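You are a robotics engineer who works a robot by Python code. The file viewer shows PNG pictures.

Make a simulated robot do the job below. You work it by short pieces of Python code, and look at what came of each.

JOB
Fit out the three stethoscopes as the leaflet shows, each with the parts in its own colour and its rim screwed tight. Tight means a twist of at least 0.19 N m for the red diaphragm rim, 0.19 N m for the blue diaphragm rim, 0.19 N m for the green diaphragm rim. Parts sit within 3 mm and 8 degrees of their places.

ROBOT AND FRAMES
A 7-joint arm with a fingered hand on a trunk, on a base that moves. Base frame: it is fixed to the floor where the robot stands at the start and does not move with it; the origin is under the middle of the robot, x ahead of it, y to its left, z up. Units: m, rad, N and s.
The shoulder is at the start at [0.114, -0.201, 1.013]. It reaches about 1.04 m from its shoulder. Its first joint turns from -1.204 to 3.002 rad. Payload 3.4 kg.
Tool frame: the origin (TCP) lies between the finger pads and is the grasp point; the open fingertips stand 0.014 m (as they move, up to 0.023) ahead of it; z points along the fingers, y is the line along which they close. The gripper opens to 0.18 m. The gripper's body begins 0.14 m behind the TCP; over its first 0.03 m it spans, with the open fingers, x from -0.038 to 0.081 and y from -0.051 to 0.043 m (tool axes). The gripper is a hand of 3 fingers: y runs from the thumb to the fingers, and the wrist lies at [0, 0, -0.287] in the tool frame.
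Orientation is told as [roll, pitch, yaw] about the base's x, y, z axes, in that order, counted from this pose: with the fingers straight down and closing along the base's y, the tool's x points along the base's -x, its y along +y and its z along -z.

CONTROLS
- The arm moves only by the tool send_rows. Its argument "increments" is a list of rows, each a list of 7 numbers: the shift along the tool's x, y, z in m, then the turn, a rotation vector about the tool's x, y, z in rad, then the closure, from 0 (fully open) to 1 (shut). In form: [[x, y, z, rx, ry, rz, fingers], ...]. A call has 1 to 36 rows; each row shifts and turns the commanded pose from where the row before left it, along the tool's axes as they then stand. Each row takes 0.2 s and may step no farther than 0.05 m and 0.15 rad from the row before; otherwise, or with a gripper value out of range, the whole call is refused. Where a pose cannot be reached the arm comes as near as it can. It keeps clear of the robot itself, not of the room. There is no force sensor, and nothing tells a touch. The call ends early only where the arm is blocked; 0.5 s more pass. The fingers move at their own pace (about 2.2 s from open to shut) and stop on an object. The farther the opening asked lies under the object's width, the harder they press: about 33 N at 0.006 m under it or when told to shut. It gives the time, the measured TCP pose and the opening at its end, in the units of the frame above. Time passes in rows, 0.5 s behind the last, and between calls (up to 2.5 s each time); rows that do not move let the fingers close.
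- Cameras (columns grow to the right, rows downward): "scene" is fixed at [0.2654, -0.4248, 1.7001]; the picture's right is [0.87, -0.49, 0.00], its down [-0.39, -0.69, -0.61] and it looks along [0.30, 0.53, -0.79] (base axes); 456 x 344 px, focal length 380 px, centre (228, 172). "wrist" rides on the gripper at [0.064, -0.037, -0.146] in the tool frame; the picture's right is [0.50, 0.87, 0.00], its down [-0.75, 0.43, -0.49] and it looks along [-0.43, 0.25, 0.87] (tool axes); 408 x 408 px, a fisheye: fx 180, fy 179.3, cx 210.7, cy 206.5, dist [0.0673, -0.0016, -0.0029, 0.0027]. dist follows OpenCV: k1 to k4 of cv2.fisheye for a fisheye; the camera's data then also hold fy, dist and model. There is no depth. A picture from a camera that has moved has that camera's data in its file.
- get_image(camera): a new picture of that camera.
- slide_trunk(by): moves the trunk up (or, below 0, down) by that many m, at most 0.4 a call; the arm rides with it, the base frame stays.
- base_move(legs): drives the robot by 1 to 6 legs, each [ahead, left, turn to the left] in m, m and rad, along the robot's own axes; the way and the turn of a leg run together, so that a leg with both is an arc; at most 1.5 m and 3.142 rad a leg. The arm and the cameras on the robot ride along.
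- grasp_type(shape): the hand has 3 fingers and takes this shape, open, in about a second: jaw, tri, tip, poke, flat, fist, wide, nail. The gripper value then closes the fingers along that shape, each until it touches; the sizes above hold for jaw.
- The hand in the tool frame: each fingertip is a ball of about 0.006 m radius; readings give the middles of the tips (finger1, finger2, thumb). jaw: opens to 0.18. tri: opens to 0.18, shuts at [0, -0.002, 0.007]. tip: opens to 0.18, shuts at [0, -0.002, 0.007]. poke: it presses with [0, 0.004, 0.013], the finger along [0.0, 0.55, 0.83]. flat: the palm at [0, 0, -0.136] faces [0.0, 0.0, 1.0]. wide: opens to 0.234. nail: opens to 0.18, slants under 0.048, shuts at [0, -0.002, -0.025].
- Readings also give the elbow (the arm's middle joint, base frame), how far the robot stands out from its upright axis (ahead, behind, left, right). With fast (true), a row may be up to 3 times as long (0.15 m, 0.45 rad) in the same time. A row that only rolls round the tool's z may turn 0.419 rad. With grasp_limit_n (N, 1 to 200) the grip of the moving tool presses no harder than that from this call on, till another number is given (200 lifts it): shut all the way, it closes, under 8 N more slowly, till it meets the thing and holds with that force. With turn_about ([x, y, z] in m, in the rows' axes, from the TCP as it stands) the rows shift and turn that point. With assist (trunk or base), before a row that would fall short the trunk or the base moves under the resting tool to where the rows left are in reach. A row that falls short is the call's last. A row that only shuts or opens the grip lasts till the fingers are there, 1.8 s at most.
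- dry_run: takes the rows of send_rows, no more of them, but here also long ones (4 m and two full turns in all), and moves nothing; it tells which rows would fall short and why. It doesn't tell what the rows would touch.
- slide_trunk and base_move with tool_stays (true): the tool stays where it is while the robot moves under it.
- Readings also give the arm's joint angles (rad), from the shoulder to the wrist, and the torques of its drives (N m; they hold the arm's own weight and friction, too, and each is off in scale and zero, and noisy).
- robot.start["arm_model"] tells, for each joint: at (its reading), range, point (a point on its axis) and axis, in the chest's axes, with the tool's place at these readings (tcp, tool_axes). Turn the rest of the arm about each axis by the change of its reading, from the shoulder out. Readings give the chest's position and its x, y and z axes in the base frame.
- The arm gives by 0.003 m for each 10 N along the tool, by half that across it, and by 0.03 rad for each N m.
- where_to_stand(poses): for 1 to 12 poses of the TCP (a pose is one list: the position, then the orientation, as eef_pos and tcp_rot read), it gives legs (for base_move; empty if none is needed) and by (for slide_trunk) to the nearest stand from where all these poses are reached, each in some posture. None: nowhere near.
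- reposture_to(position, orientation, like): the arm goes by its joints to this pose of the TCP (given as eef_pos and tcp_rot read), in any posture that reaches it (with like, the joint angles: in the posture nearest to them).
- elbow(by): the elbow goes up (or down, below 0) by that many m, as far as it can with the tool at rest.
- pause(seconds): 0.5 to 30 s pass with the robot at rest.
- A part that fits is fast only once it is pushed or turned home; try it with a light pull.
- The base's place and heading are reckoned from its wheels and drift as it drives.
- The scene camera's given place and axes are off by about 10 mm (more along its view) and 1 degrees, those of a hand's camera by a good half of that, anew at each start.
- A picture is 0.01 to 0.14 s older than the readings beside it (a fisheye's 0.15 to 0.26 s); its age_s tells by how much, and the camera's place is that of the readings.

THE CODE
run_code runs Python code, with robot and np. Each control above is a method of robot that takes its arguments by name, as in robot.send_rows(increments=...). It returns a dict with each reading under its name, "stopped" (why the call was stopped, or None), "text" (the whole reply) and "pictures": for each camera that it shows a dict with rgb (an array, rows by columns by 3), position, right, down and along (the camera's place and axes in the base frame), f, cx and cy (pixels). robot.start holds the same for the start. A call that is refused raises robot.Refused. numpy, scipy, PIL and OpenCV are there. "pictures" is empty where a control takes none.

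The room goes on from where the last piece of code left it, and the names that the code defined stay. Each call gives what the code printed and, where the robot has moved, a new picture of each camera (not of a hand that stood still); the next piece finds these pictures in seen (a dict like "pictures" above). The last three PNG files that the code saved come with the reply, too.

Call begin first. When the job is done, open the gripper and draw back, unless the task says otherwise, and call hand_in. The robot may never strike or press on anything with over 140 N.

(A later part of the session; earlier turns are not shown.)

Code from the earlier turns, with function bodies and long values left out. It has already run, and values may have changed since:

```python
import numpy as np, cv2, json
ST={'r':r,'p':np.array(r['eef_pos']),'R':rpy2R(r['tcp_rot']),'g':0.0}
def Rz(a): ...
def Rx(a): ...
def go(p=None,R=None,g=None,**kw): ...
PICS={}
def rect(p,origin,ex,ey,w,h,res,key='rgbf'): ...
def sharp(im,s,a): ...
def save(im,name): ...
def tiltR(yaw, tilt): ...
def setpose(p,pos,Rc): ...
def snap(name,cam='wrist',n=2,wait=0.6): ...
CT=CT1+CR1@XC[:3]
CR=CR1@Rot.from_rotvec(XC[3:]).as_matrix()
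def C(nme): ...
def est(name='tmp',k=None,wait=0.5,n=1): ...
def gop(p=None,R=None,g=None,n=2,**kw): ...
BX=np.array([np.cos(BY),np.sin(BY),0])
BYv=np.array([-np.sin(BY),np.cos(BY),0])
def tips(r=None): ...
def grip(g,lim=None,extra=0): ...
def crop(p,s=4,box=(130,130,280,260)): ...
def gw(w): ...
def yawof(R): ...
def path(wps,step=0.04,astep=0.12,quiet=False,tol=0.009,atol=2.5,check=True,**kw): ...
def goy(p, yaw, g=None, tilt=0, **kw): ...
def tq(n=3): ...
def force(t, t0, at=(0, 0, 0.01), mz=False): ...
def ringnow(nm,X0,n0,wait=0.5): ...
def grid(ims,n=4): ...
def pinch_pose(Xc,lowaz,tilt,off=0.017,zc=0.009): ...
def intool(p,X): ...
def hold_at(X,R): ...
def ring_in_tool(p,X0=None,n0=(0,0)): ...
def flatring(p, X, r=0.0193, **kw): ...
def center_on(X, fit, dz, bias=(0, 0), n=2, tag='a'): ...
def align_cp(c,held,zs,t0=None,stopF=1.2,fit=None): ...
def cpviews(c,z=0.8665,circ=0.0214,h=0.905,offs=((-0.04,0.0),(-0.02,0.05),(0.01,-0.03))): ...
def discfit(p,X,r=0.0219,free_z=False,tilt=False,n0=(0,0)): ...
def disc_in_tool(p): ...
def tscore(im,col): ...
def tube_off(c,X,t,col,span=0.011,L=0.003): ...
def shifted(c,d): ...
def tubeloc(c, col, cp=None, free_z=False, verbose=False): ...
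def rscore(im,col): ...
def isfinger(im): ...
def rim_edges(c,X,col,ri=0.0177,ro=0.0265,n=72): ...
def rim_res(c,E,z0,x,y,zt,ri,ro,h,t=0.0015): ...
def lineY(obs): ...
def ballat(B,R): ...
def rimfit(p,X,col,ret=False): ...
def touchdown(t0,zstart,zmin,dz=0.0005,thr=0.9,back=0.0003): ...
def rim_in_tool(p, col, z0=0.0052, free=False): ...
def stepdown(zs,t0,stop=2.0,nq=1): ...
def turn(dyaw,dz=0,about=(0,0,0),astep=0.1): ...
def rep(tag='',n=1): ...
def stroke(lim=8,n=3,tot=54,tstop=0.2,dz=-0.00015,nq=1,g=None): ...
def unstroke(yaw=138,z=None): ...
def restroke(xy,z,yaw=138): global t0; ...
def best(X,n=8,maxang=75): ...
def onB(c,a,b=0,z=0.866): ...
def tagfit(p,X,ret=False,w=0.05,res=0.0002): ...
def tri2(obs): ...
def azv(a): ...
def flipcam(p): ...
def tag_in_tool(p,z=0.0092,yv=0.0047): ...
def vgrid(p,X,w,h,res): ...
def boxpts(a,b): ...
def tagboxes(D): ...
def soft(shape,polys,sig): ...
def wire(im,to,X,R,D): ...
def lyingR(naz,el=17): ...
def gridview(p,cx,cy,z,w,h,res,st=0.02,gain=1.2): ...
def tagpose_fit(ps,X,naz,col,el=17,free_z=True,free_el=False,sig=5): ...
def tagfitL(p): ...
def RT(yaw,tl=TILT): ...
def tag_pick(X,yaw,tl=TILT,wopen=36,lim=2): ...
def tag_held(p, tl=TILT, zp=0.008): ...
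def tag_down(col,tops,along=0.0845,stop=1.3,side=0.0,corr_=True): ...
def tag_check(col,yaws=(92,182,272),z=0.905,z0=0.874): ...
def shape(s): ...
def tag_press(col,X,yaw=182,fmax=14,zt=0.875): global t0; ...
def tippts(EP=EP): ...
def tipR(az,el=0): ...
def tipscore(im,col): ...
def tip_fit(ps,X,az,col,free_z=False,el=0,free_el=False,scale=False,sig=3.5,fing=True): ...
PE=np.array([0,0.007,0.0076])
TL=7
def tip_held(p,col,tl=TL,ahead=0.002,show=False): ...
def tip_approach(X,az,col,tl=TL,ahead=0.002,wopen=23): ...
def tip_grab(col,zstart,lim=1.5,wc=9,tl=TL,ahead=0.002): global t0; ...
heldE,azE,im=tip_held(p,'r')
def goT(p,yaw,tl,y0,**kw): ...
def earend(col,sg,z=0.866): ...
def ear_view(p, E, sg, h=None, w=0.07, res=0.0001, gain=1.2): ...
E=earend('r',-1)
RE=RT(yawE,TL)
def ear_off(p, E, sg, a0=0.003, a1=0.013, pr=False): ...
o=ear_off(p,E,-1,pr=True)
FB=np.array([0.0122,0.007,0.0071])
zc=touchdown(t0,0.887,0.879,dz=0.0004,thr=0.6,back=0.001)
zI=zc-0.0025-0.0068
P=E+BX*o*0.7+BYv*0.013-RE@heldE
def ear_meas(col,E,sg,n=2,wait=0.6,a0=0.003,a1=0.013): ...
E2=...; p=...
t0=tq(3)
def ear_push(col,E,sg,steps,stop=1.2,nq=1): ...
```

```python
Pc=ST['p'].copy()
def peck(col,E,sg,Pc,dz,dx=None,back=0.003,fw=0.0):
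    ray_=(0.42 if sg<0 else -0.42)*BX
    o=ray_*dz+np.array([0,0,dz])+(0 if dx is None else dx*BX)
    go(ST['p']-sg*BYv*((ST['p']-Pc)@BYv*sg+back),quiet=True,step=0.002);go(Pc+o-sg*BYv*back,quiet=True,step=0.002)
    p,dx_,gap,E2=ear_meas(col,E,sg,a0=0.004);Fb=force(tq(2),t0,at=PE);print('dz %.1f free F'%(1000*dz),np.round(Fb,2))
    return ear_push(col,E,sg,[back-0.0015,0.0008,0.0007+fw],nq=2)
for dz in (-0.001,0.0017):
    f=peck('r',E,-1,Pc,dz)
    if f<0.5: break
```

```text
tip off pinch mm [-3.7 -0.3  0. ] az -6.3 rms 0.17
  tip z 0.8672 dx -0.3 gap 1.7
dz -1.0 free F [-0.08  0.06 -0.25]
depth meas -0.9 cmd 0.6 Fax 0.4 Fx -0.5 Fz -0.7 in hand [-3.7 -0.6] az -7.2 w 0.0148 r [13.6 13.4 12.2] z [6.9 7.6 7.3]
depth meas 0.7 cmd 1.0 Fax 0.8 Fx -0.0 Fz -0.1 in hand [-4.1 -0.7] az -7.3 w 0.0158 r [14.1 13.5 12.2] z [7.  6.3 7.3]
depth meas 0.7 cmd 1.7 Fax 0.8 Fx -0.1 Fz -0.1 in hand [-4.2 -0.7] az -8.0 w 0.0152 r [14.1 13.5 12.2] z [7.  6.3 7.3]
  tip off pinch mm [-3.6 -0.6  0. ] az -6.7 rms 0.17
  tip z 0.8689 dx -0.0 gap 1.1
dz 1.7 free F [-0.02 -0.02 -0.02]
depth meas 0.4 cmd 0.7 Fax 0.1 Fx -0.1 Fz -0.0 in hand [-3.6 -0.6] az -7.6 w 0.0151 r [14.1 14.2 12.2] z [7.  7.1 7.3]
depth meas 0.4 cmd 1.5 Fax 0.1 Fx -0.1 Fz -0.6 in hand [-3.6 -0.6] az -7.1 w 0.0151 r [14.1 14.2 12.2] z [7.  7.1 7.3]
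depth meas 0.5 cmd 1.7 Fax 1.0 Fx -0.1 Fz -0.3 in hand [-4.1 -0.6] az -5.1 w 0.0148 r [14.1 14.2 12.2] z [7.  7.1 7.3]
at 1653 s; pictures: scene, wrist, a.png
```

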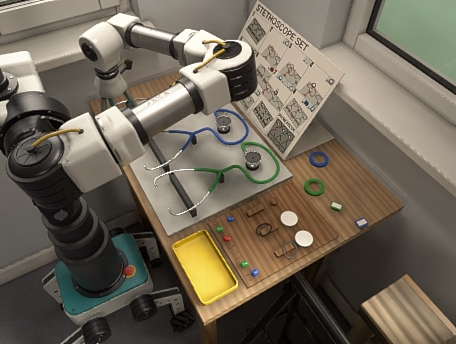

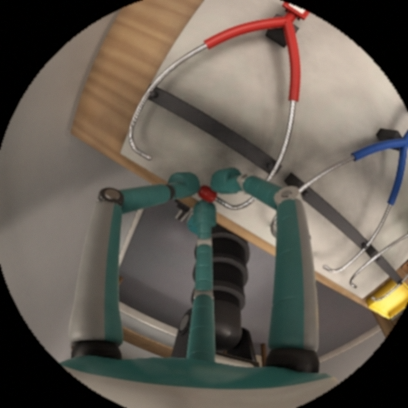

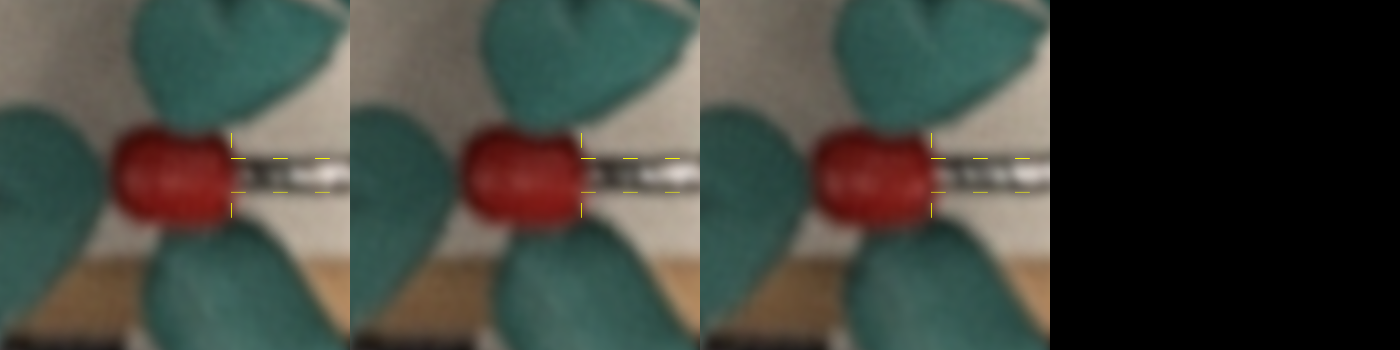

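```python
for dz,dx in ((0.0028,None),(0.0039,None),(0.0017,0.001),(0.0006,0.001)):
    f=peck('r',E,-1,Pc,dz,dx,fw=0.0003)
    if f<0.45: break
```

```text
tip off pinch mm [-3.6 -0.9  0. ] az -4.3 rms 0.17
  tip z 0.8697 dx -0.6 gap 1.6
dz 2.8 free F [-0.09  0.07 -0.3 ]
depth meas 0.1 cmd 0.9 Fax 0.0 Fx -0.0 Fz 0.1 in hand [-3.4 -0.9] az -5.2 w 0.0147 r [13.8 14.2 11.7] z [7.7 7.1 7.4]
depth meas -0.1 cmd 1.7 Fax -0.0 Fx -0.1 Fz -0.1 in hand [-3.5 -0.9] az -5.0 w 0.0147 r [13.8 14.2 11.7] z [7.7 7.1 7.4]
depth meas 1.0 cmd 2.2 Fax 1.0 Fx -0.7 Fz -0.4 in hand [-4.  -0.8] az -7.6 w 0.0147 r [13.3 14.5 11.7] z [7.4 7.2 6.6]
  tip off pinch mm [-3.5 -0.5  0. ] az -0.8 rms 0.20
  tip z 0.8701 dx -0.4 gap 1.1
dz 3.9 free F [-0.05 -0.03 -0.22]
depth meas -0.4 cmd 0.7 Fax 0.0 Fx 0.0 Fz -0.2 in hand [-3.6  0.1] az 5.0 w 0.0148 r [13.3 13.4 11.4] z [7.4 7.5 7.2]
depth meas -0.3 cmd 1.3 Fax 0.2 Fx -0.7 Fz -0.4 in hand [-3.9 -0. ] az 0.6 w 0.0149 r [12.2 13.4 11.4] z [7.6 7.5 7.2]
depth meas 2.0 cmd 2.0 Fax 1.1 Fx -0.7 Fz -0.4 in hand [-4.1 -0.1] az 4.1 w 0.0142 r [12.4 13.4 12.5] z [6.1 7.5 7.3]
  tip off pinch mm [-3.6  0.2  0. ] az 3.3 rms 0.22
  tip z 0.8701 dx -2.2 gap 1.4
dz 1.7 free F [-0.13  0.06 -0.44]
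depth meas -0.8 cmd 0.6 Fax 0.6 Fx -0.2 Fz -0.4 in hand [-3.8  0.2] az 1.7 w 0.0141 r [13.3 13.4 10.5] z [5.5 7.5 7.3]
depth meas 0.4 cmd 1.0 Fax 1.1 Fx -1.1 Fz 0.5 in hand [-4.1 -0.5] az -11.9 w 0.0144 r [13.3 13.4 11.6] z [7.3 7.5 7.5]
depth meas 1.6 cmd 1.9 Fax 1.6 Fx -1.2 Fz 0.6 in hand [-4.3 -0.5] az -11.3 w 0.0138 r [13.3 14.1 11.6] z [7.3 7.3 7.5]
  tip off pinch mm [-3.6  0.5  0. ] az -16.6 rms 0.23
  tip z 0.8672 dx -1.6 gap 1.9
dz 0.6 free F [-0.12 -0.02 -0.26]
depth meas -1.1 cmd 0.7 Fax 0.2 Fx -0.0 Fz 0.2 in hand [-3.6  0.6] az -18.1 w 0.0131 r [13.5 13.3 10.7] z [7.7 7.1 7.1]
depth meas 1.1 cmd 1.0 Fax 1.1 Fx -0.2 Fz 0.0 in hand [-4.1  0.5] az -22.0 w 0.0135 r [13.5 13.6 10.7] z [7.7 7.7 7.1]
depth meas 1.2 cmd 2.1 Fax 1.2 Fx -0.3 Fz -0.1 in hand [-4.   0.6] az -22.8 w 0.0135 r [13.5 13.6 10.7] z [7.7 7.7 7.1]
at 1684 s; pictures: scene, wrist, a.png
```

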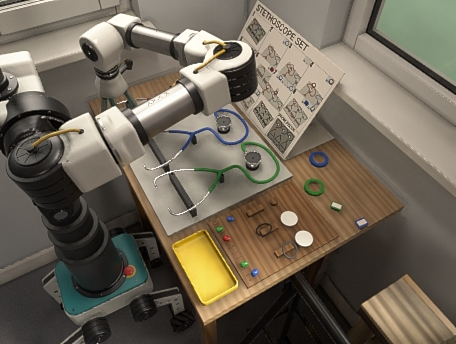

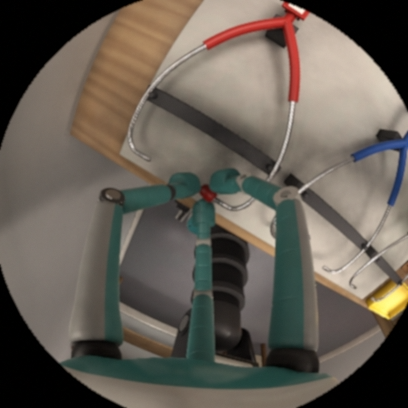

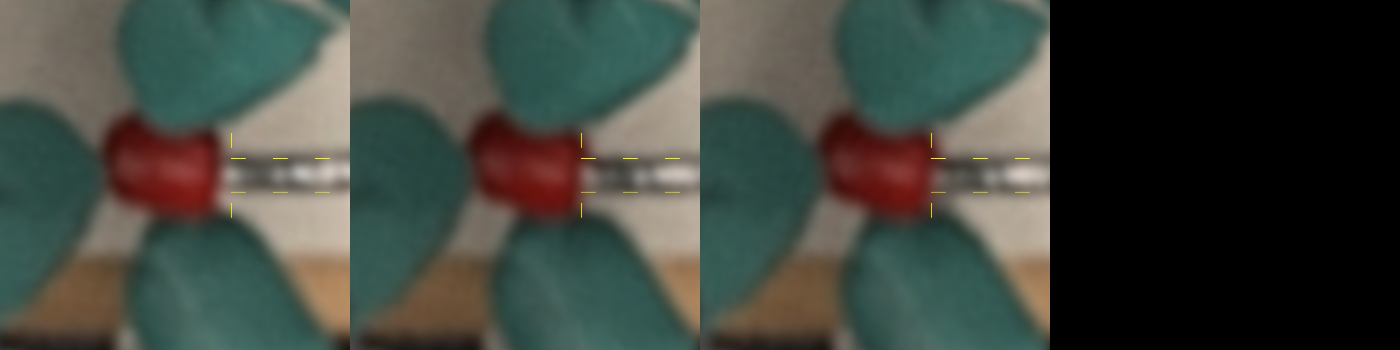

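```python
def ear_state(col,E,sg,nq=2,ims=None):
    F=force(tq(nq),t0,at=PE)
    p=C(snap('a',wait=0));R=RT(270,TL);q=setpose(p,R@CT,R@CR);X,az,_,_,_,rm=tip_fit([q],R@PE-[0.003,0,0],0,col)
    Xh=p['P']+p['R']@R.T@X;dep=0.0088-sg*(E-Xh)@BYv;depc=0.0088-sg*(E-ST['p']-ST['R']@R.T@X)@BYv
    E2=E.copy();E2[2]=Xh[2];o=ear_off(p,E2,sg,max(dep,0)+0.003,max(dep,0)+0.009);dx=(E2-Xh)@BX+o
    print('depth meas %.1f cmd %.1f dx %.1f z %.4f'%(1000*dep,1000*depc,1000*dx,Xh[2]),'Fax %.1f Fx %.1f Fz %.1f'%(-sg*F@BYv,F@BX,F[2]),'in hand',np.round((X-R@PE)[:2]*1000,1),'az %.1f'%az,tips())
    if ims is not None: ims.append(cv2.resize(ear_view(p,E2+BX*o,sg,w=0.05),None,fx=0.7,fy=0.7))
    return F,dx,dep,az
ims=[]
for i in range(3):
    go(ST['p']-BX*0.0006+[0,0,0.0001],quiet=True);ear_state('r',E,-1,ims=ims)
save(grid(ims,4),'a.png');print(ST['p']-Pc)
```

```text
depth meas 1.2 cmd 2.1 dx -1.9 z 0.8678 Fax 1.0 Fx -0.2 Fz -0.0 in hand [-4.   0.6] az -23.8 w 0.0135 r [13.5 13.6 10.7] z [7.7 7.7 7.1]
depth meas 0.9 cmd 1.4 dx -1.9 z 0.8671 Fax 1.4 Fx 0.0 Fz 0.2 in hand [-4.7  0.8] az -23.1 w 0.0135 r [13.3 13.6 10.7] z [7.4 7.7 7.1]
depth meas 0.1 cmd 1.4 dx -1.5 z 0.8680 Fax 1.1 Fx 0.2 Fz -1.2 in hand [-4.7  1.1] az -19.5 w 0.0135 r [13.3 13.6 10.7] z [7.4 7.7 7.1]
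[-0.0005 -0.0003  0.0009]
at 1688 s; pictures: scene, wrist, a.png
```

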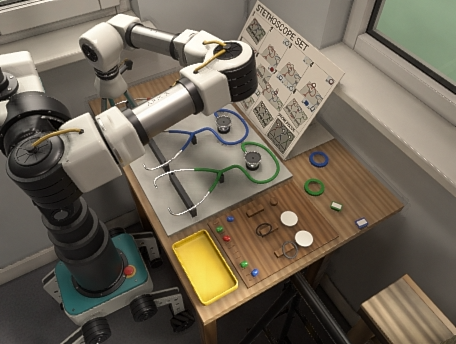

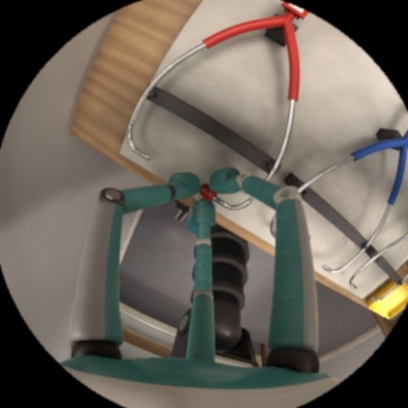

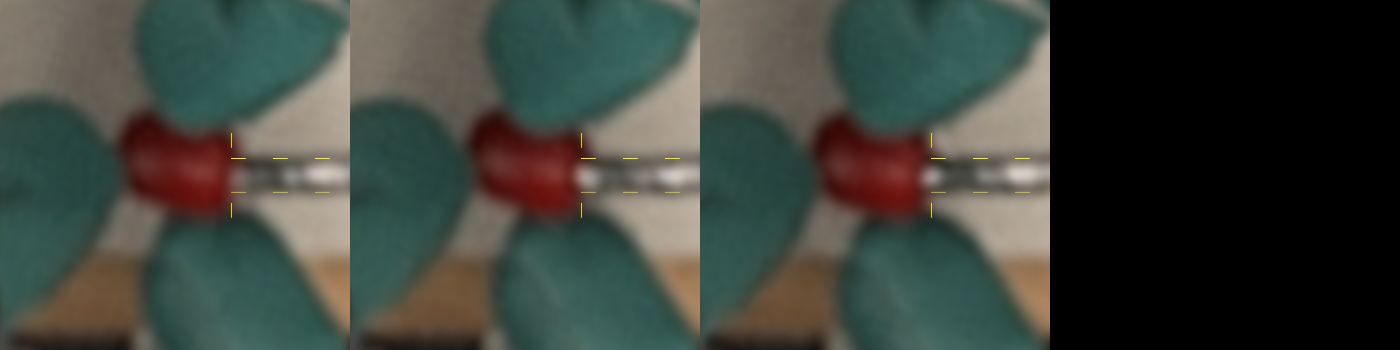

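```python
path([(ST['p']+BYv*0.005,ST['R'],ST['g']),(ST['p']+BYv*0.010+[0.01,0,0.016],ST['R'],ST['g']),(np.array([0.53,0.55,0.895]),ST['R'],ST['g']),(np.array([0.583,0.562,0.885]),ST['R'],ST['g']),(np.array([0.585,0.562,0.851]),ST['R'],ST['g'])],step=0.014)
print(tips());e,rv=est(k=0.7);print(e);p=C('tmp');tip_held(p,'r');save(crop(p,6,(150,140,260,245)),'a.png')
```

```text
t 1693.1 stop None p [0.586  0.5648 0.852 ] err mm [1.  2.8 1. ] rot err deg [-0.02  0.11 -0.12] w 0.0136 q [1.705, -0.11, -1.691, 1.335, -1.485, 1.34, -0.201]
w 0.0136 r [13.5 13.6 10.7] z [6.9 6.7 7.1]
[0.0009 0.0023 0.0006]
  tip off pinch mm [-4.1  1.1  0. ] az -12.7 rms 0.27
at 1694 s; pictures: scene, wrist, a.png
```

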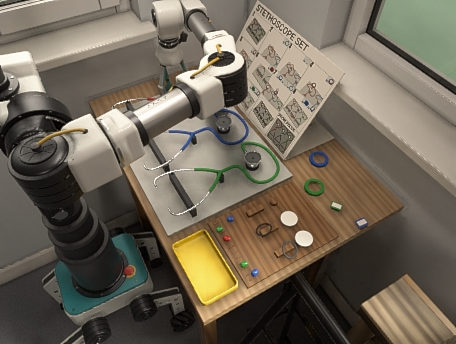

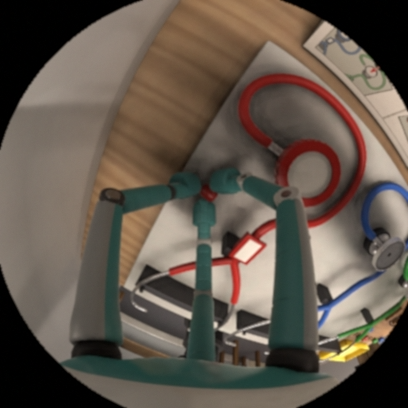

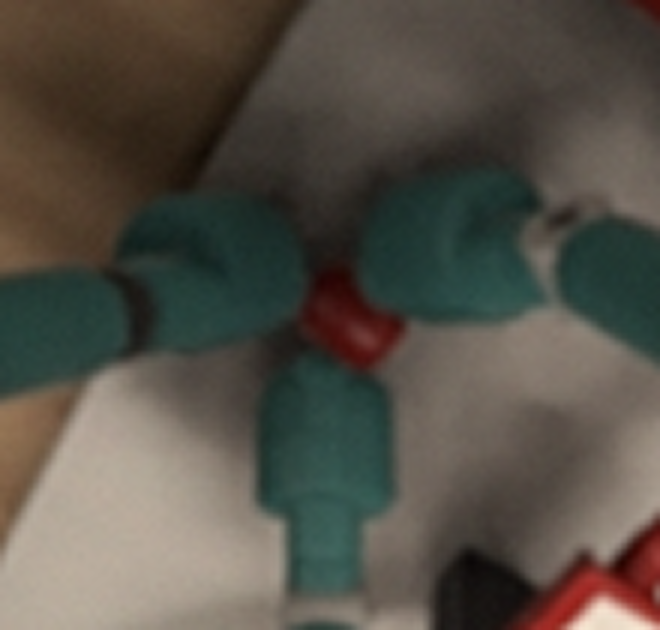

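```python
t0=tq(2);zc=touchdown(t0,0.849,0.843,thr=0.8,back=0.0002)
p=C(snap('a'));print(p['P']);tip_held(p,'r')
grip(gw(24),1.5);p=C(snap('a'));tip_held(p,'r');im0=crop(p,6,(150,140,260,245))
go(ST['p']+[0,0,0.02],quiet=True,step=0.005);grip(gw(60),3)
X=p['P']+p['R']@PE+[0,0.003,0];X[2]=0.838;ps=[]
for yaw in (182,90,270):
    goy([X[0],X[1],0.893],yaw,quiet=True);ps.append(C(snap('es%d'%yaw,wait=0.8)))
X,az,el_,ims,sc_,rm=tip_fit(ps,X,-95,'r',free_z=True,free_el=True);print(X,az,el_,rm)
save(np.hstack(ims),'a.png');save(im0,'b.png')
```

```text
touch at cmd z 0.8497 F [-0.1 -1.   1.9]
[0.5859 0.5637 0.8495]
  tip off pinch mm [-3.5  0.3  0. ] az -8.4 rms 0.26
  tip off pinch mm [-2.4 -0.7  0. ] az -6.0 rms 0.12
[0.5855 0.5601 0.8395] -88.59052344944917 22.03209679186544 0.1471086808146977
at 1714 s; pictures: scene, wrist, a.png, b.png
```

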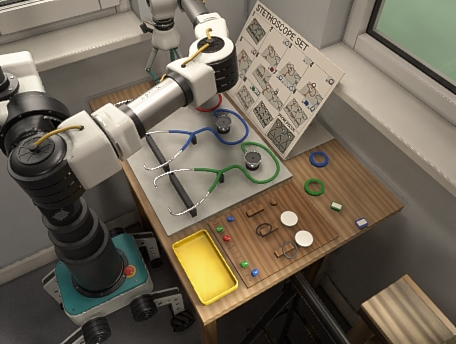

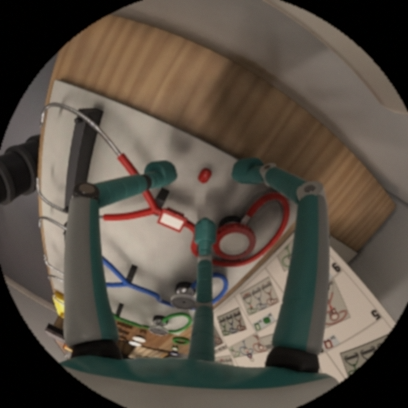

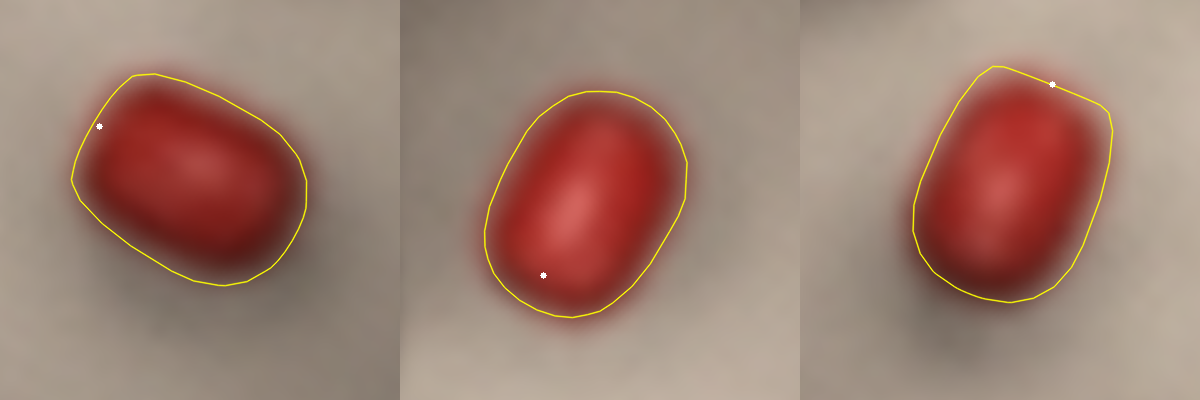

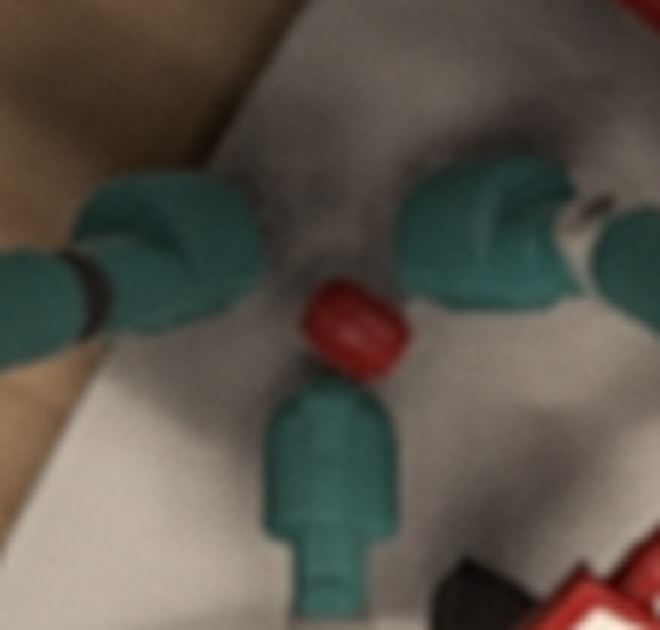

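```python
for e0 in (-10,0,10,20):
    X1,az1,_,ims,_,rm=tip_fit(ps,X,az,'r',free_z=True,el=e0);print(e0,X1,round(az1,1),round(rm,4))
def lookpose(Xt,camaz,tilt,dist,elev):
    R=tiltR(camaz+150,tilt);c=np.array(Xt)+dist*(azv(camaz)*np.cos(np.radians(elev))+np.array([0,0,np.sin(np.radians(elev))]))
    return c-R@CT,R,c
for camaz,tilt,dist,elev in ((180,55,0.11,40),(-90,50,0.11,45),(130,55,0.10,35)):
    P,R,c=lookpose(X,camaz,tilt,dist,elev);d=R.T@(X-c);print(camaz,P,c,'off axis',np.degrees(np.arccos(d@CR[:,2]/np.linalg.norm(d))),'wrist',P-R[:,2]*0.287)
for k in ('t1','t2','t3'): print(k,PICS[k]['position'],PICS[k]['tp'],np.degrees(np.arccos(-PICS[k]['tR'][2,2])))
```

```text
-10 [0.5855 0.5601 0.8392] -91.6 0.157
0 [0.5855 0.5601 0.8393] -91.0 0.1566
10 [0.5855 0.5601 0.8394] -90.0 0.1543
20 [0.5855 0.5601 0.8395] -88.9 0.1497
180 [0.6661 0.5543 0.8838] [0.5013 0.5601 0.9102] off axis 34.46133317230968 wrist [0.431  0.5543 1.0484]
-90 [0.5913 0.6442 0.8766] [0.5855 0.4823 0.9173] off axis 34.461333172309686 wrist [0.5913 0.4244 1.0611]
130 [0.6344 0.4929 0.8704] [0.5329 0.6229 0.8968] off axis 29.461339337172944 wrist [0.4833 0.673  1.035 ]
t1 [ 0.5995 -0.08    0.9287] [ 0.4514 -0.0796  0.8663] 39.975935182438434
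t2 [0.6013 0.0001 0.9293] [ 0.4507 -0.0002  0.8659] 39.97593518243843
t3 [ 0.5189 -0.1449  0.9145] [0.5201 0.0117 0.8661] 45.182220649548015
at 1714 s; pictures: none, as the robot has not moved
```

```python
def tip_held(p,col,tl=TL,ahead=0.0,fixaz=None):
    R=RT(270,tl);q=setpose(p,R@CT,R@CR);X0=R@PE-[ahead,0,0]
    X,az,_,ims,_,rm=tip_fit([q],X0,0,col);print('  tip off pinch mm',np.round((X-R@PE)*1000,1),'az %.1f rms %.2f'%(az,rm))
    return R.T@X,az,ims[0]
X=np.array([0.5855,0.5601,0.8390]);az=-90.5
goy([X[0],X[1],0.89],az+270,quiet=True)
off,im,p=tip_approach(X,az,'r',ahead=-0.0006,wopen=26)
t0=tq(3)
zc=touchdown(t0,0.8495,0.843,dz=0.0004,thr=0.7,back=0.0005)
p=C(snap('a',n=3));ims=[crop(p,7,(170,160,245,230))];h,a_,im=tip_held(p,'r');print('P',p['P'],np.round(force(tq(2),t0,at=PE),1))
save(np.hstack([ims[0][:400],im]),'a.png')
```

```text
gop [0.5856 0.5667 0.8634] [array([ 1. , -1.3, -1. ]), array([0.2, 0.9, 1.4])] [ 0.24 -0.06 -0.03] q [ 1.73 -0.11 -1.68  1.34 -1.48  1.34 -0.12]
 h 0.016 [ -1.1   0.8 -15.4] az -96.9
 h 0.008 [ 1.  -1.  -6.6] az -91.9
 h 0.004 [ 0.4  0.9 -3.4] az -89.1
  touch at cmd z 0.8485 F [-0.2 -0.4  1.6]
  tip off pinch mm [0.5 0.3 0. ] az 1.6 rms 0.11
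P [0.5855 0.5662 0.8476] [0.  0.1 0.1]
at 1738 s; pictures: scene, wrist, a.png
```

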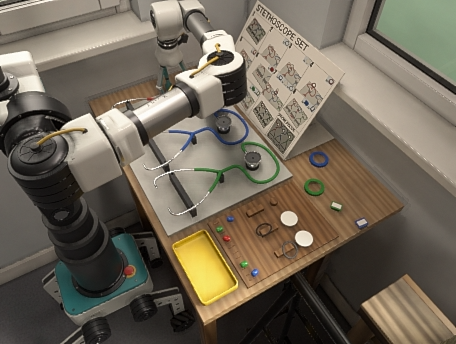

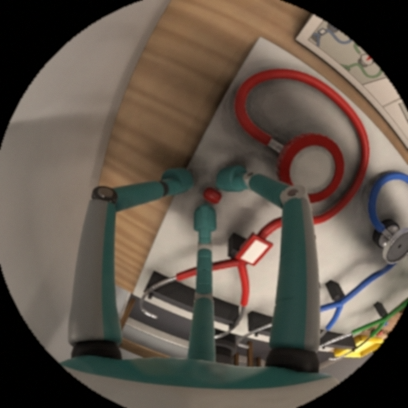

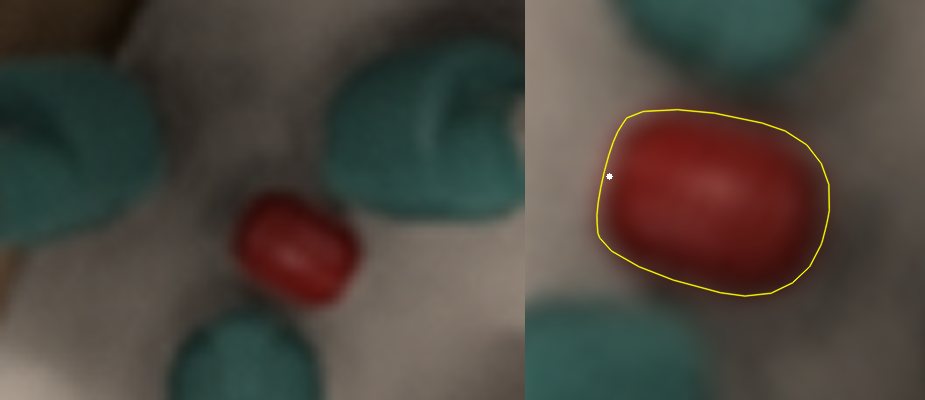

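```python
PICS['ep0']=PICS['a'];ims=[crop(p,7,(170,160,245,230))]
grip(gw(9),1.5);print(tips(),np.round(force(tq(2),t0,at=PE),1))
p=C(snap('ep1',n=3));ims.append(crop(p,7,(170,160,245,230)));tip_held(p,'r')
go(ST['p']+[0,0,0.002],quiet=True,step=0.002);print(tips())
p=C(snap('ep2',n=3));tip_held(p,'r');ims.append(crop(p,7,(170,160,245,230)))
grip(gw(9),3.5);print(tips())
p=C(snap('ep3',n=3));tip_held(p,'r');ims.append(crop(p,7,(170,160,245,230)))
robot.pause(seconds=15);p=C(snap('ep4',n=3));ims.append(crop(p,7,(170,160,245,230)));heldE,azE,im=tip_held(p,'r');print(tips())
save(grid(ims,3),'a.png')
```

```text
w 0.0157 r [13.8 13.5 11.4] z [6.5 6.7 7.3] [ 0.   0.  -0.1]
  tip off pinch mm [-0.5 -0.5  0. ] az -2.6 rms 0.19
w 0.0157 r [13.8 13.5 11. ] z [6.5 6.7 5.9]
  tip off pinch mm [-0.6 -0.5  0. ] az -2.8 rms 0.19
w 0.0140 r [12.8 13.8  9. ] z [5.8 5.6 6.5]
  tip off pinch mm [-1.2 -0.5  0. ] az 3.4 rms 0.26
  tip off pinch mm [-1.  -0.4  0. ] az 2.1 rms 0.25
w 0.0122 r [12.5 11.4  9. ] z [6.4 6.7 6.5]
at 1760 s; pictures: scene, wrist, a.png
```

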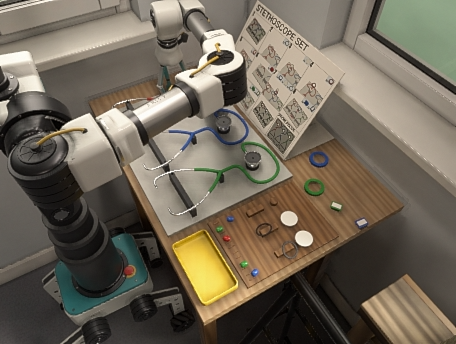

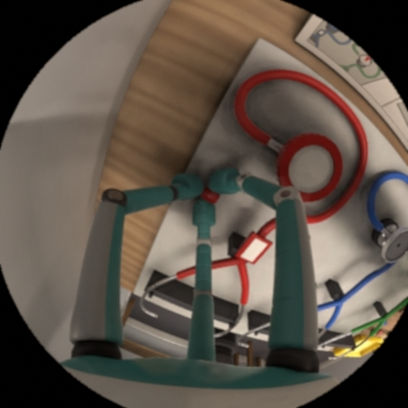

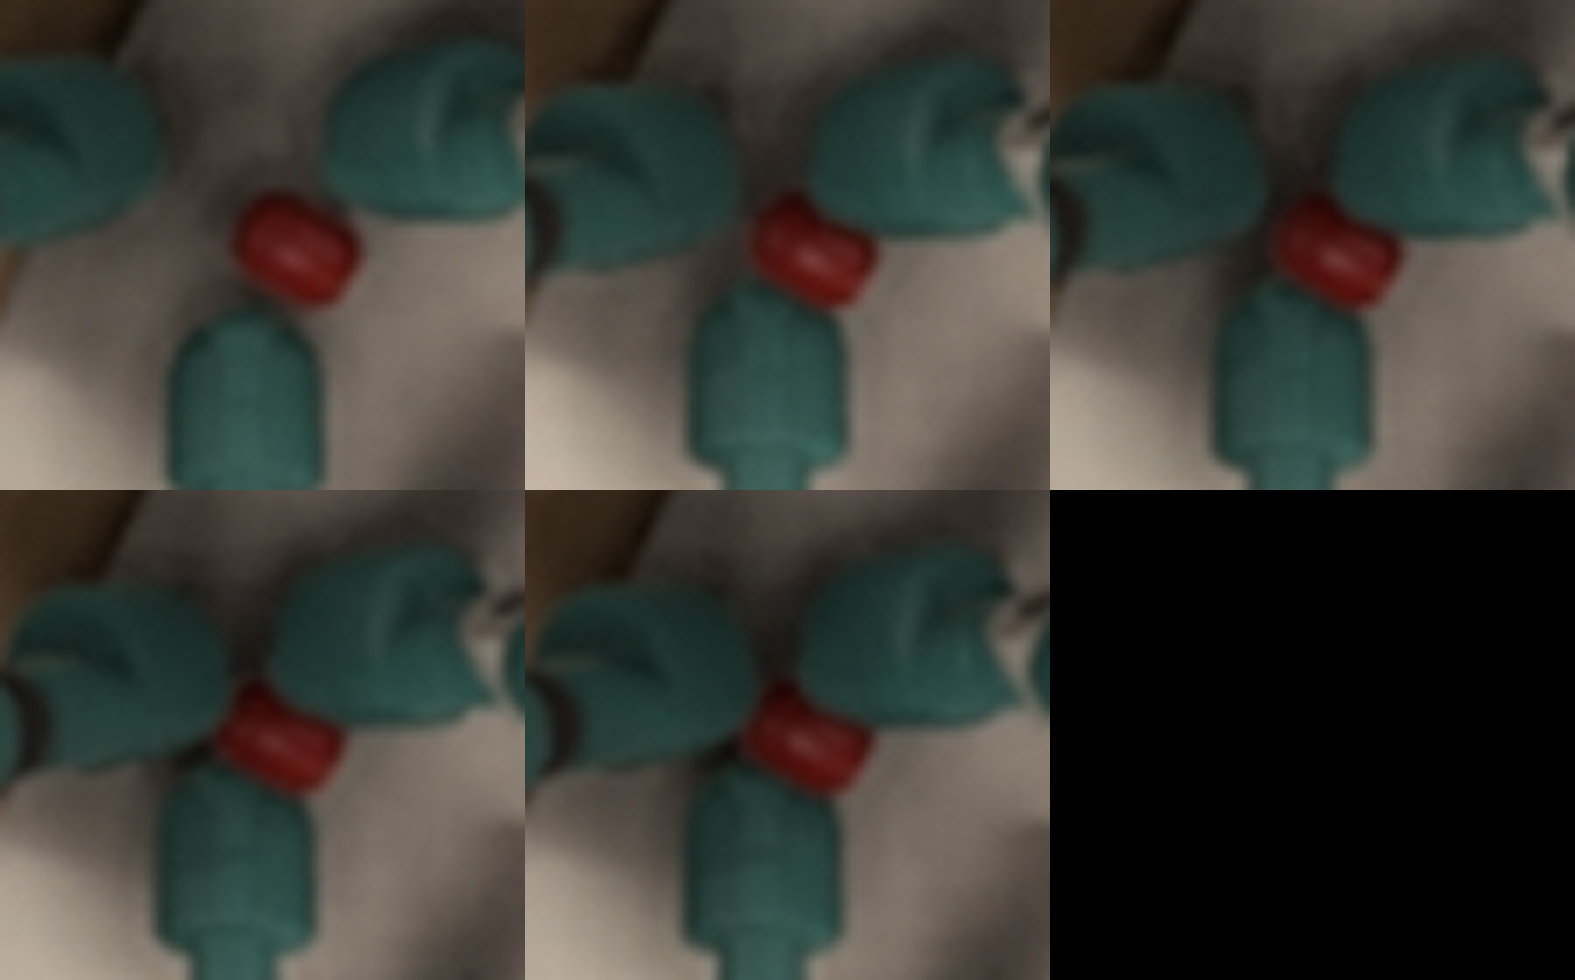

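```python
go(ST['p']+[0,0,-0.002],quiet=True,step=0.002);print(np.round(force(tq(2),t0,at=PE),1))
grip(gw(26),1.5)
p=C(snap('ep0',n=3));h,a_,im=tip_held(p,'r');ims=[crop(p,7,(170,160,245,230))]
d=p['R']@(h-PE)-0.0012*(p['R']@np.array([0,1,0]));d[2]=0
c=ST['p']+ST['R']@PE;Rn=Rz(a_*0.7)@ST['R']
go(c+d-Rn@PE+[0,0,0.0015],Rn,quiet=True);t0=tq(3)
zc=touchdown(t0,ST['p'][2]-0.0005,0.843,dz=0.0004,thr=0.7,back=0.0005)
p=C(snap('ep0',n=3));h,a_,im=tip_held(p,'r');ims.append(crop(p,7,(170,160,245,230)));print(p['P'])
grip(gw(10),1.5);print(tips(),np.round(force(tq(2),t0,at=PE),1))
p=C(snap('ep1',n=3));ims.append(crop(p,7,(170,160,245,230)));tip_held(p,'r')
go(ST['p']+[0,0,0.003],quiet=True,step=0.002);print(tips())
robot.pause(seconds=8)
p=C(snap('ep2',n=3));heldE,azE,im=tip_held(p,'r');ims.append(crop(p,7,(170,160,245,230)))
save(grid(ims,2),'a.png')
```

```text
[ 0.1 -0.1  0.2]
  tip off pinch mm [-0.9  0.1  0. ] az 2.8 rms 0.11
  touch at cmd z 0.8485 F [-0.1 -0.5  2.5]
  tip off pinch mm [ 1.5 -0.   0. ] az 2.6 rms 0.10
[0.5857 0.5685 0.8491]
w 0.0128 r [14.7 11.4 11.8] z [7.3 6.8 7. ] [ 0.1  0.  -0. ]
  tip off pinch mm [-0.7  1.2  0. ] az -5.9 rms 0.22
w 0.0133 r [14.7 11.4 11.8] z [7.3 6.8 7. ]
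  tip off pinch mm [-0.8  1.3  0. ] az -5.8 rms 0.22
at 1785 s; pictures: scene, wrist, a.png
```

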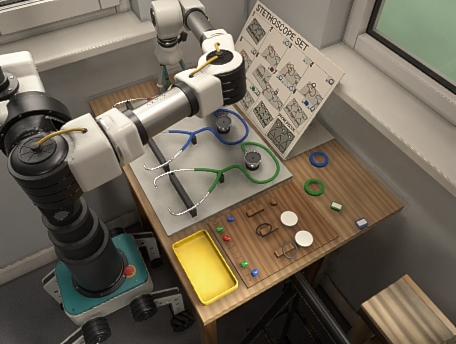

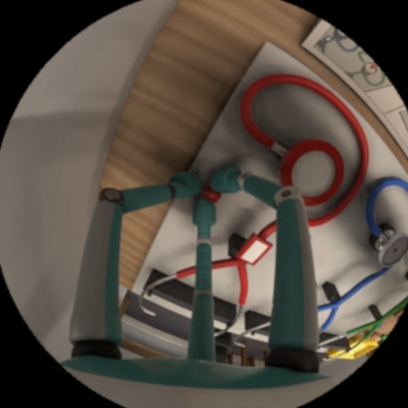

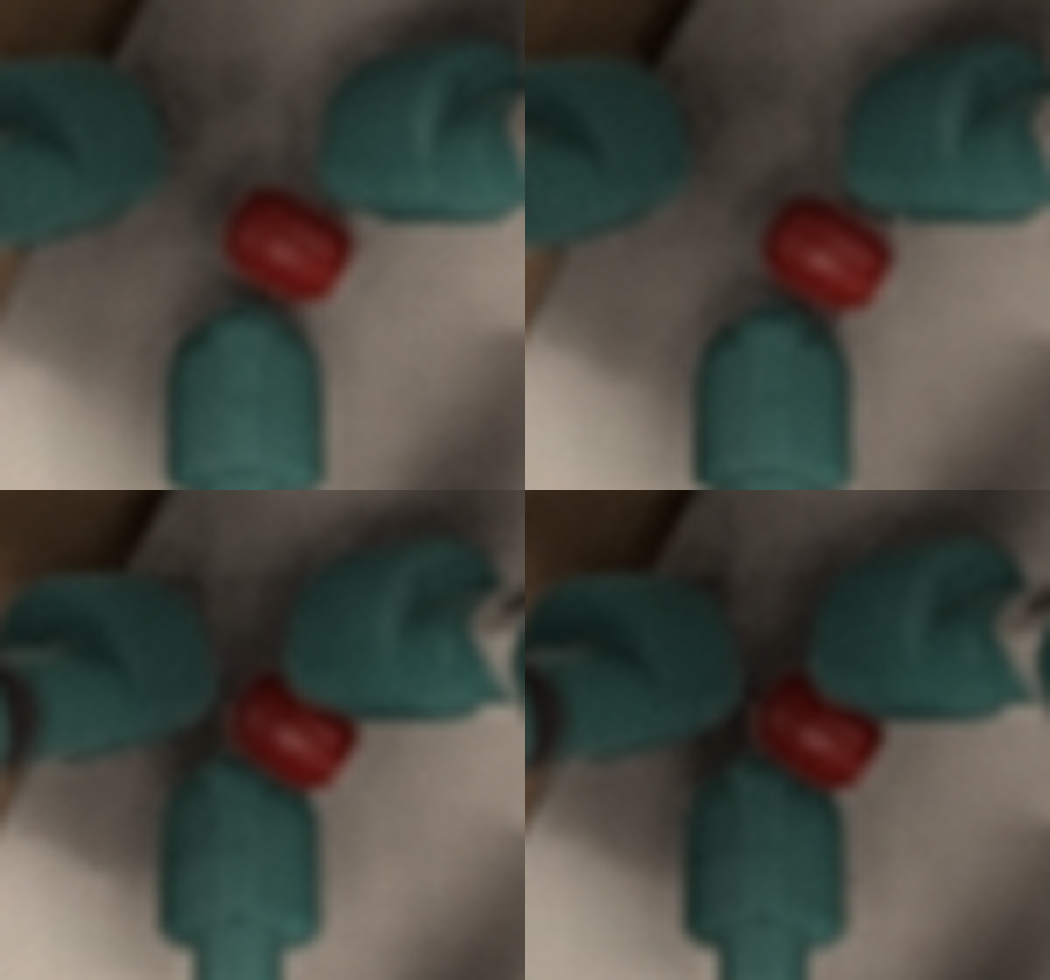

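```python
def ear_goto(col,sg,heldE,azE,y0,via=None,kaz=0.6):
    global t0
    E=earend(col,sg,0.8668);yawE=(181.76 if sg<0 else 1.76)-kaz*azE;RE=RT(yawE,TL)
    go([*ST['p'][:2],0.90],quiet=True,step=0.01)
    P=E-sg*BYv*0.016-RE@heldE
    goT([P[0],P[1],0.90],yawE,TL,y0,step=0.016,astep=0.07,quiet=True)
    gop([P[0],P[1],0.889],RE,step=0.008)
    p=C(snap('a'));h,az,im=tip_held(p,col);o=ear_off(p,E,sg,pr=True)
    Pt=E+BX*o*0.8+sg*BYv*0.007-RE@FB
    go([Pt[0],Pt[1],0.889],quiet=True,step=0.006);zs=[C(snap('a',n=1))['P'][2]-ST['p'][2]]
    t0=tq(3);zc=touchdown(t0,0.8868-zs[0],0.879,dz=0.0004,thr=0.6,back=0.0012);zs.append(C(snap('a',n=1))['P'][2]-ST['p'][2])
    go([*ST['p'][:2],0.889],quiet=True,step=0.004);zs.append(C(snap('a',n=1))['P'][2]-ST['p'][2])
    P=E+BX*o*0.8-sg*BYv*0.0125-RE@h;zI=zc-0.0025-0.0066
    go([P[0],P[1],0.889],quiet=True,step=0.006);go([P[0],P[1],zI],quiet=True,step=0.004)
    print('touch meas %.4f'%(zc+np.mean(zs)),np.round(np.array(zs)*1000,1));return E,zI,zc+np.mean(zs)-0.0091
E,zI,zIm=ear_goto('r',-1,heldE,azE,yawof(ST['R'])%360)
for i in range(3):
    p,dx,gap,E2=ear_meas('r',E,-1,n=3);print('   TCP z %.4f want %.4f'%(p['P'][2],zIm))
    if i<2: go(ST['p']+BX*dx*0.7,quiet=True)
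t0=tq(3)
save(cv2.resize(ear_view(p,E2,-1,w=0.05,gain=1.5),None,fx=1.6,fy=1.6,interpolation=cv2.INTER_CUBIC),'a.png')
```

```text
gop [0.3787 0.4845 0.889 ] [array([ 0.5, -0.2, -1.6]), array([-2.3, -0.3,  0.2])] [-0.38  0.07  0.04] q [ 1.82 -0.05 -1.64  2.01 -1.52  1.33  0.39]
  tip off pinch mm [-0.7  1.1  0. ] az -3.6 rms 0.22
  tube off -0.3 width 5.9 score 4.15
  touch at cmd z 0.8850 F [-0.1  0.1  0.8]
touch meas 0.8845 [ 0.1 -1.1 -0.5]
  tip off pinch mm [-0.8  0.7  0. ] az -5.7 rms 0.21
  tip z 0.8670 dx -0.9 gap 5.7
   TCP z 0.8754 want 0.8754
  tip off pinch mm [-0.8  0.6  0. ] az -4.7 rms 0.21
  tip z 0.8672 dx -0.1 gap 5.0
   TCP z 0.8757 want 0.8754
  tip off pinch mm [-0.8  0.7  0. ] az -6.3 rms 0.21
  tip z 0.8672 dx -0.1 gap 5.1
   TCP z 0.8757 want 0.8754
at 1812 s; pictures: scene, wrist, a.png
```

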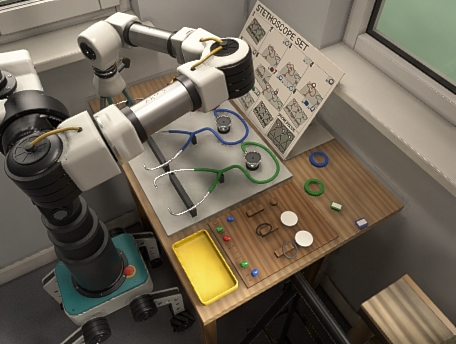

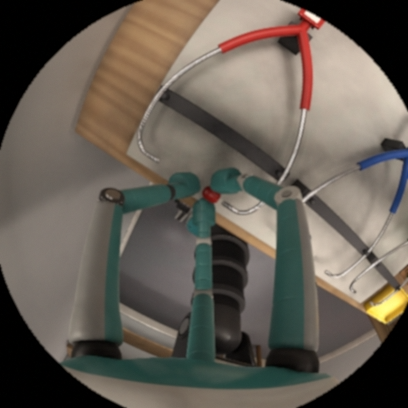

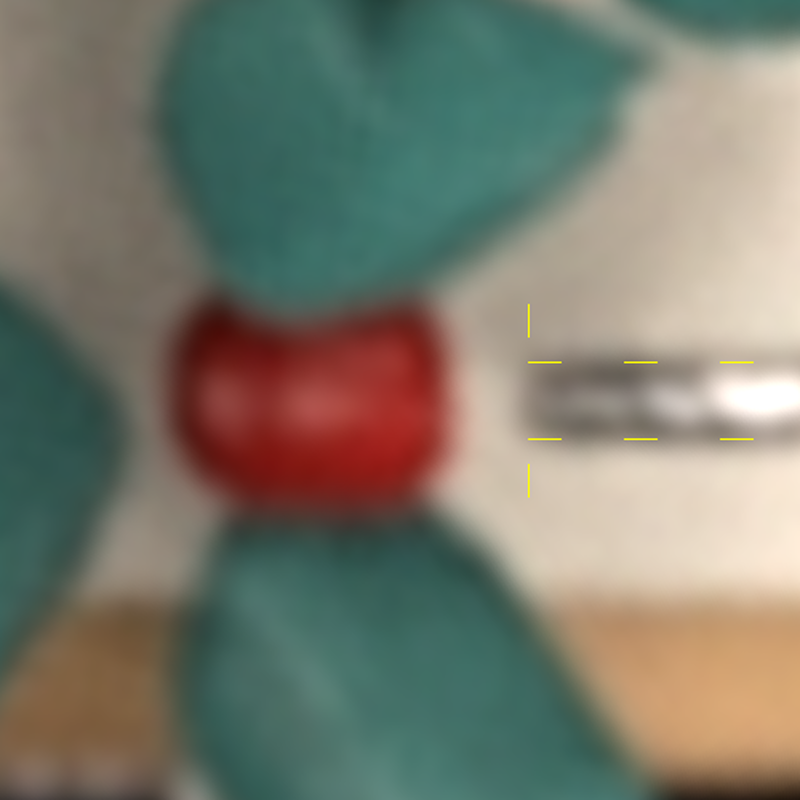

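```python
ELOG=[]
def ear_state(col,E,sg,nq=2,ims=None,ahead=0.001):
    F=force(tq(nq),t0,at=PE)
    p=C(snap('a',wait=0));ELOG.append((p,F));R=RT(270,TL);q=setpose(p,R@CT,R@CR);X,az,_,_,_,rm=tip_fit([q],R@PE-[ahead,0,0],0,col)
    Xh=p['P']+p['R']@R.T@X;dep=0.0088-sg*(E-Xh)@BYv;depc=0.0088-sg*(E-ST['p']-ST['R']@R.T@X)@BYv
    E2=E.copy();E2[2]=Xh[2];a0=min(max(dep,0)+0.003,0.011);o=ear_off(p,E2,sg,a0,max(a0+0.004,0.013));dx=(E2-Xh)@BX+o
    print('#%d depth meas %.1f cmd %.1f dx %.1f z %.4f'%(len(ELOG)-1,1000*dep,1000*depc,1000*dx,Xh[2]),'Fax %.1f Fx %.1f Fz %.1f'%(-sg*F@BYv,F@BX,F[2]),'in hand',np.round((X-R@PE)[:2]*1000,1),'az %.1f'%az,'w %.1f'%(1000*ST['r']['gripper_width']))
    if ims is not None: ims.append(cv2.resize(ear_view(p,E2+BX*o,sg,w=0.05,gain=1.4),None,fx=0.7,fy=0.7))
    return np.array([-sg*F@BYv,F@BX,F[2]]),dx,dep,(X-R@PE)[:2]
def ear_adv(col,E,sg,steps,stop=0.55,xb=0.0,servo=True):
    ims=[];dx=0
    for s in steps:
        go(ST['p']+sg*BYv*s+BX*dx,quiet=True,step=0.002,tol=0.014);F,dx,dep,h=ear_state(col,E,sg,ims=ims)
        dx=0.6*(dx+xb) if servo and dep<1e-3 and abs(dx+xb)<0.0015 else 0
        if F[0]>stop: break
    save(grid(ims[-8:],4),'a.png');return F,dep
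ear_adv('r',E,-1,[0.002,0.0015]+[0.0006]*6+[0.001]*8)
```

```text
#0 depth meas -2.4 cmd -1.8 dx -0.2 z 0.8670 Fax 0.1 Fx -0.0 Fz 0.2 in hand [-0.8  0.6] az -5.6 w 13.8
#1 depth meas -1.2 cmd -0.2 dx 0.3 z 0.8668 Fax 0.1 Fx -0.1 Fz -0.2 in hand [-0.7  0.7] az -6.4 w 13.8
#2 depth meas -0.8 cmd 0.4 dx 0.3 z 0.8672 Fax 0.1 Fx -0.1 Fz -0.1 in hand [-0.7  0.7] az -7.1 w 13.8
#3 depth meas -0.3 cmd 1.1 dx 0.1 z 0.8676 Fax 0.3 Fx -0.0 Fz -0.1 in hand [-0.6  0.7] az -11.5 w 13.8
#4 depth meas -0.2 cmd 1.7 dx 0.0 z 0.8676 Fax 0.2 Fx 0.2 Fz 0.0 in hand [-0.5  0.7] az -12.2 w 13.8
#5 depth meas -0.4 cmd 1.9 dx 0.2 z 0.8680 Fax 0.7 Fx 0.0 Fz -0.0 in hand [-1.   0.7] az -9.9 w 13.8
at 1820 s; pictures: scene, wrist, a.png
```

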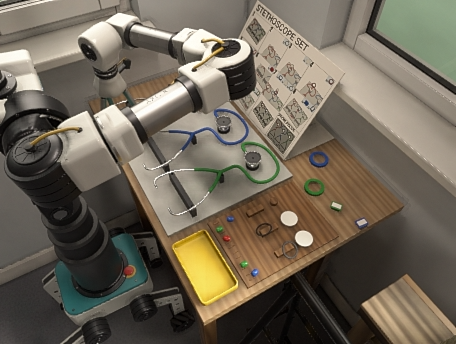

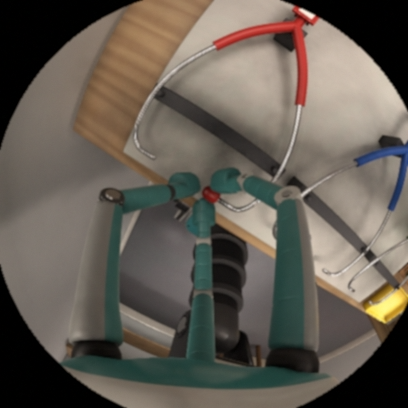

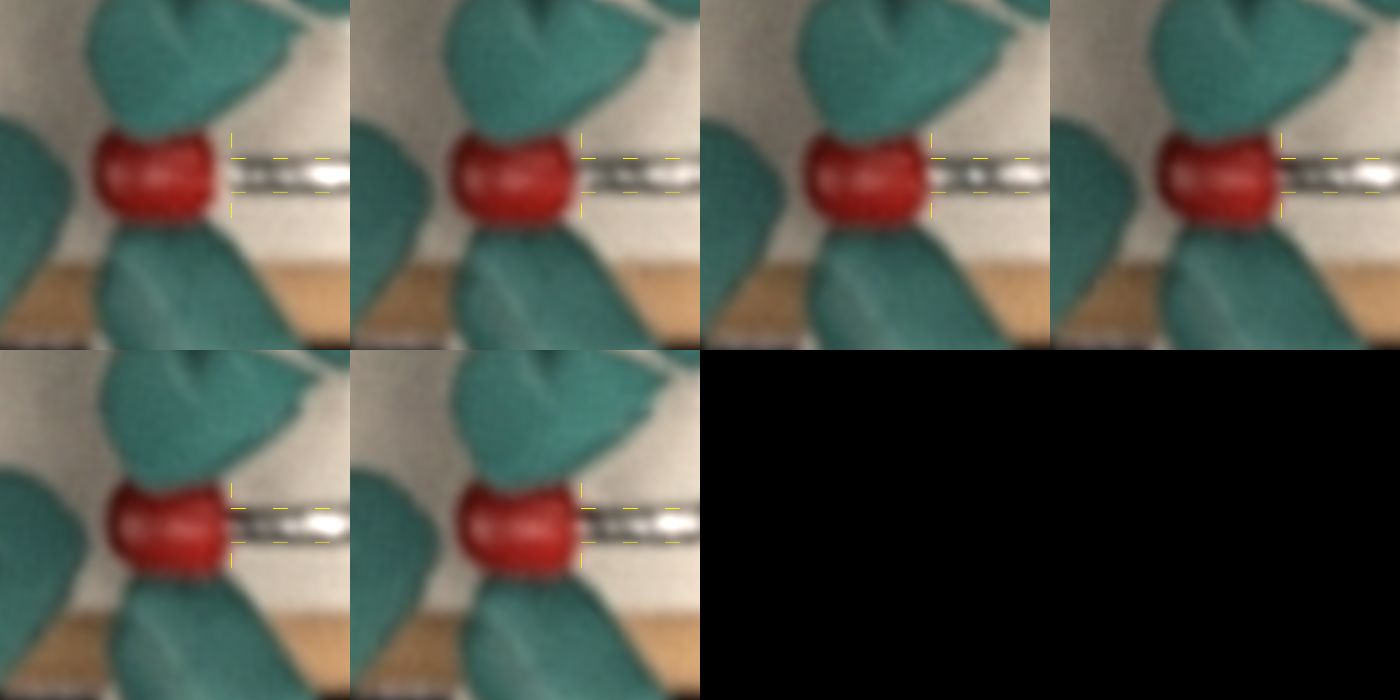

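```python
def handview(p,res=0.00006,w=0.03,h=0.024,ahead=0.0):
    R=RT(270,TL);q=setpose(p,R@CT,R@CR);c=R@PE+[ahead,0,0]
    return rect(q,c+np.array([-w/2,h/2,0]),[1,0,0],[0,-1,0],w,h,res)
def hl(p):
    res=0.0001;im=handview(p,res);g=im[...,1];x=(np.arange(g.shape[1])+.5)*res-0.015;y=0.012-(np.arange(g.shape[0])+.5)*res
    red=tipscore(im,'r');m=(x[None]>-0.0035)&(x[None]<0.0065)&(np.abs(y[:,None])<0.0035)
    w=np.clip(g-0.5*(g[m].max()+np.median(g[m])),0,None)*m
    return round(1000*(w*x[None]).sum()/w.sum(),2),round(1000*(w*y[:,None]).sum()/w.sum(),2),round(g[m].max())
ims=[]
for i,(p,F) in enumerate(ELOG):
    print(i,hl(p));im=np.clip(sharp(handview(p),14,0.8)*1.5,0,255).astype(np.uint8).copy();cv2.line(im,(0,200),(500,200),(255,255,0),1);cv2.line(im,(250,0),(250,400),(255,255,0),1);ims.append(im)
save(grid(ims,3),'a.png')
```

```text
0 (np.float64(0.05), np.float64(0.26), 54)
1 (np.float64(0.06), np.float64(0.24), 52)
2 (np.float64(0.02), np.float64(0.33), 50)
3 (np.float64(2.0), np.float64(-0.06), 51)
4 (np.float64(1.98), np.float64(-0.07), 53)
5 (np.float64(1.39), np.float64(0.06), 61)
at 1820 s; pictures: a.png
```

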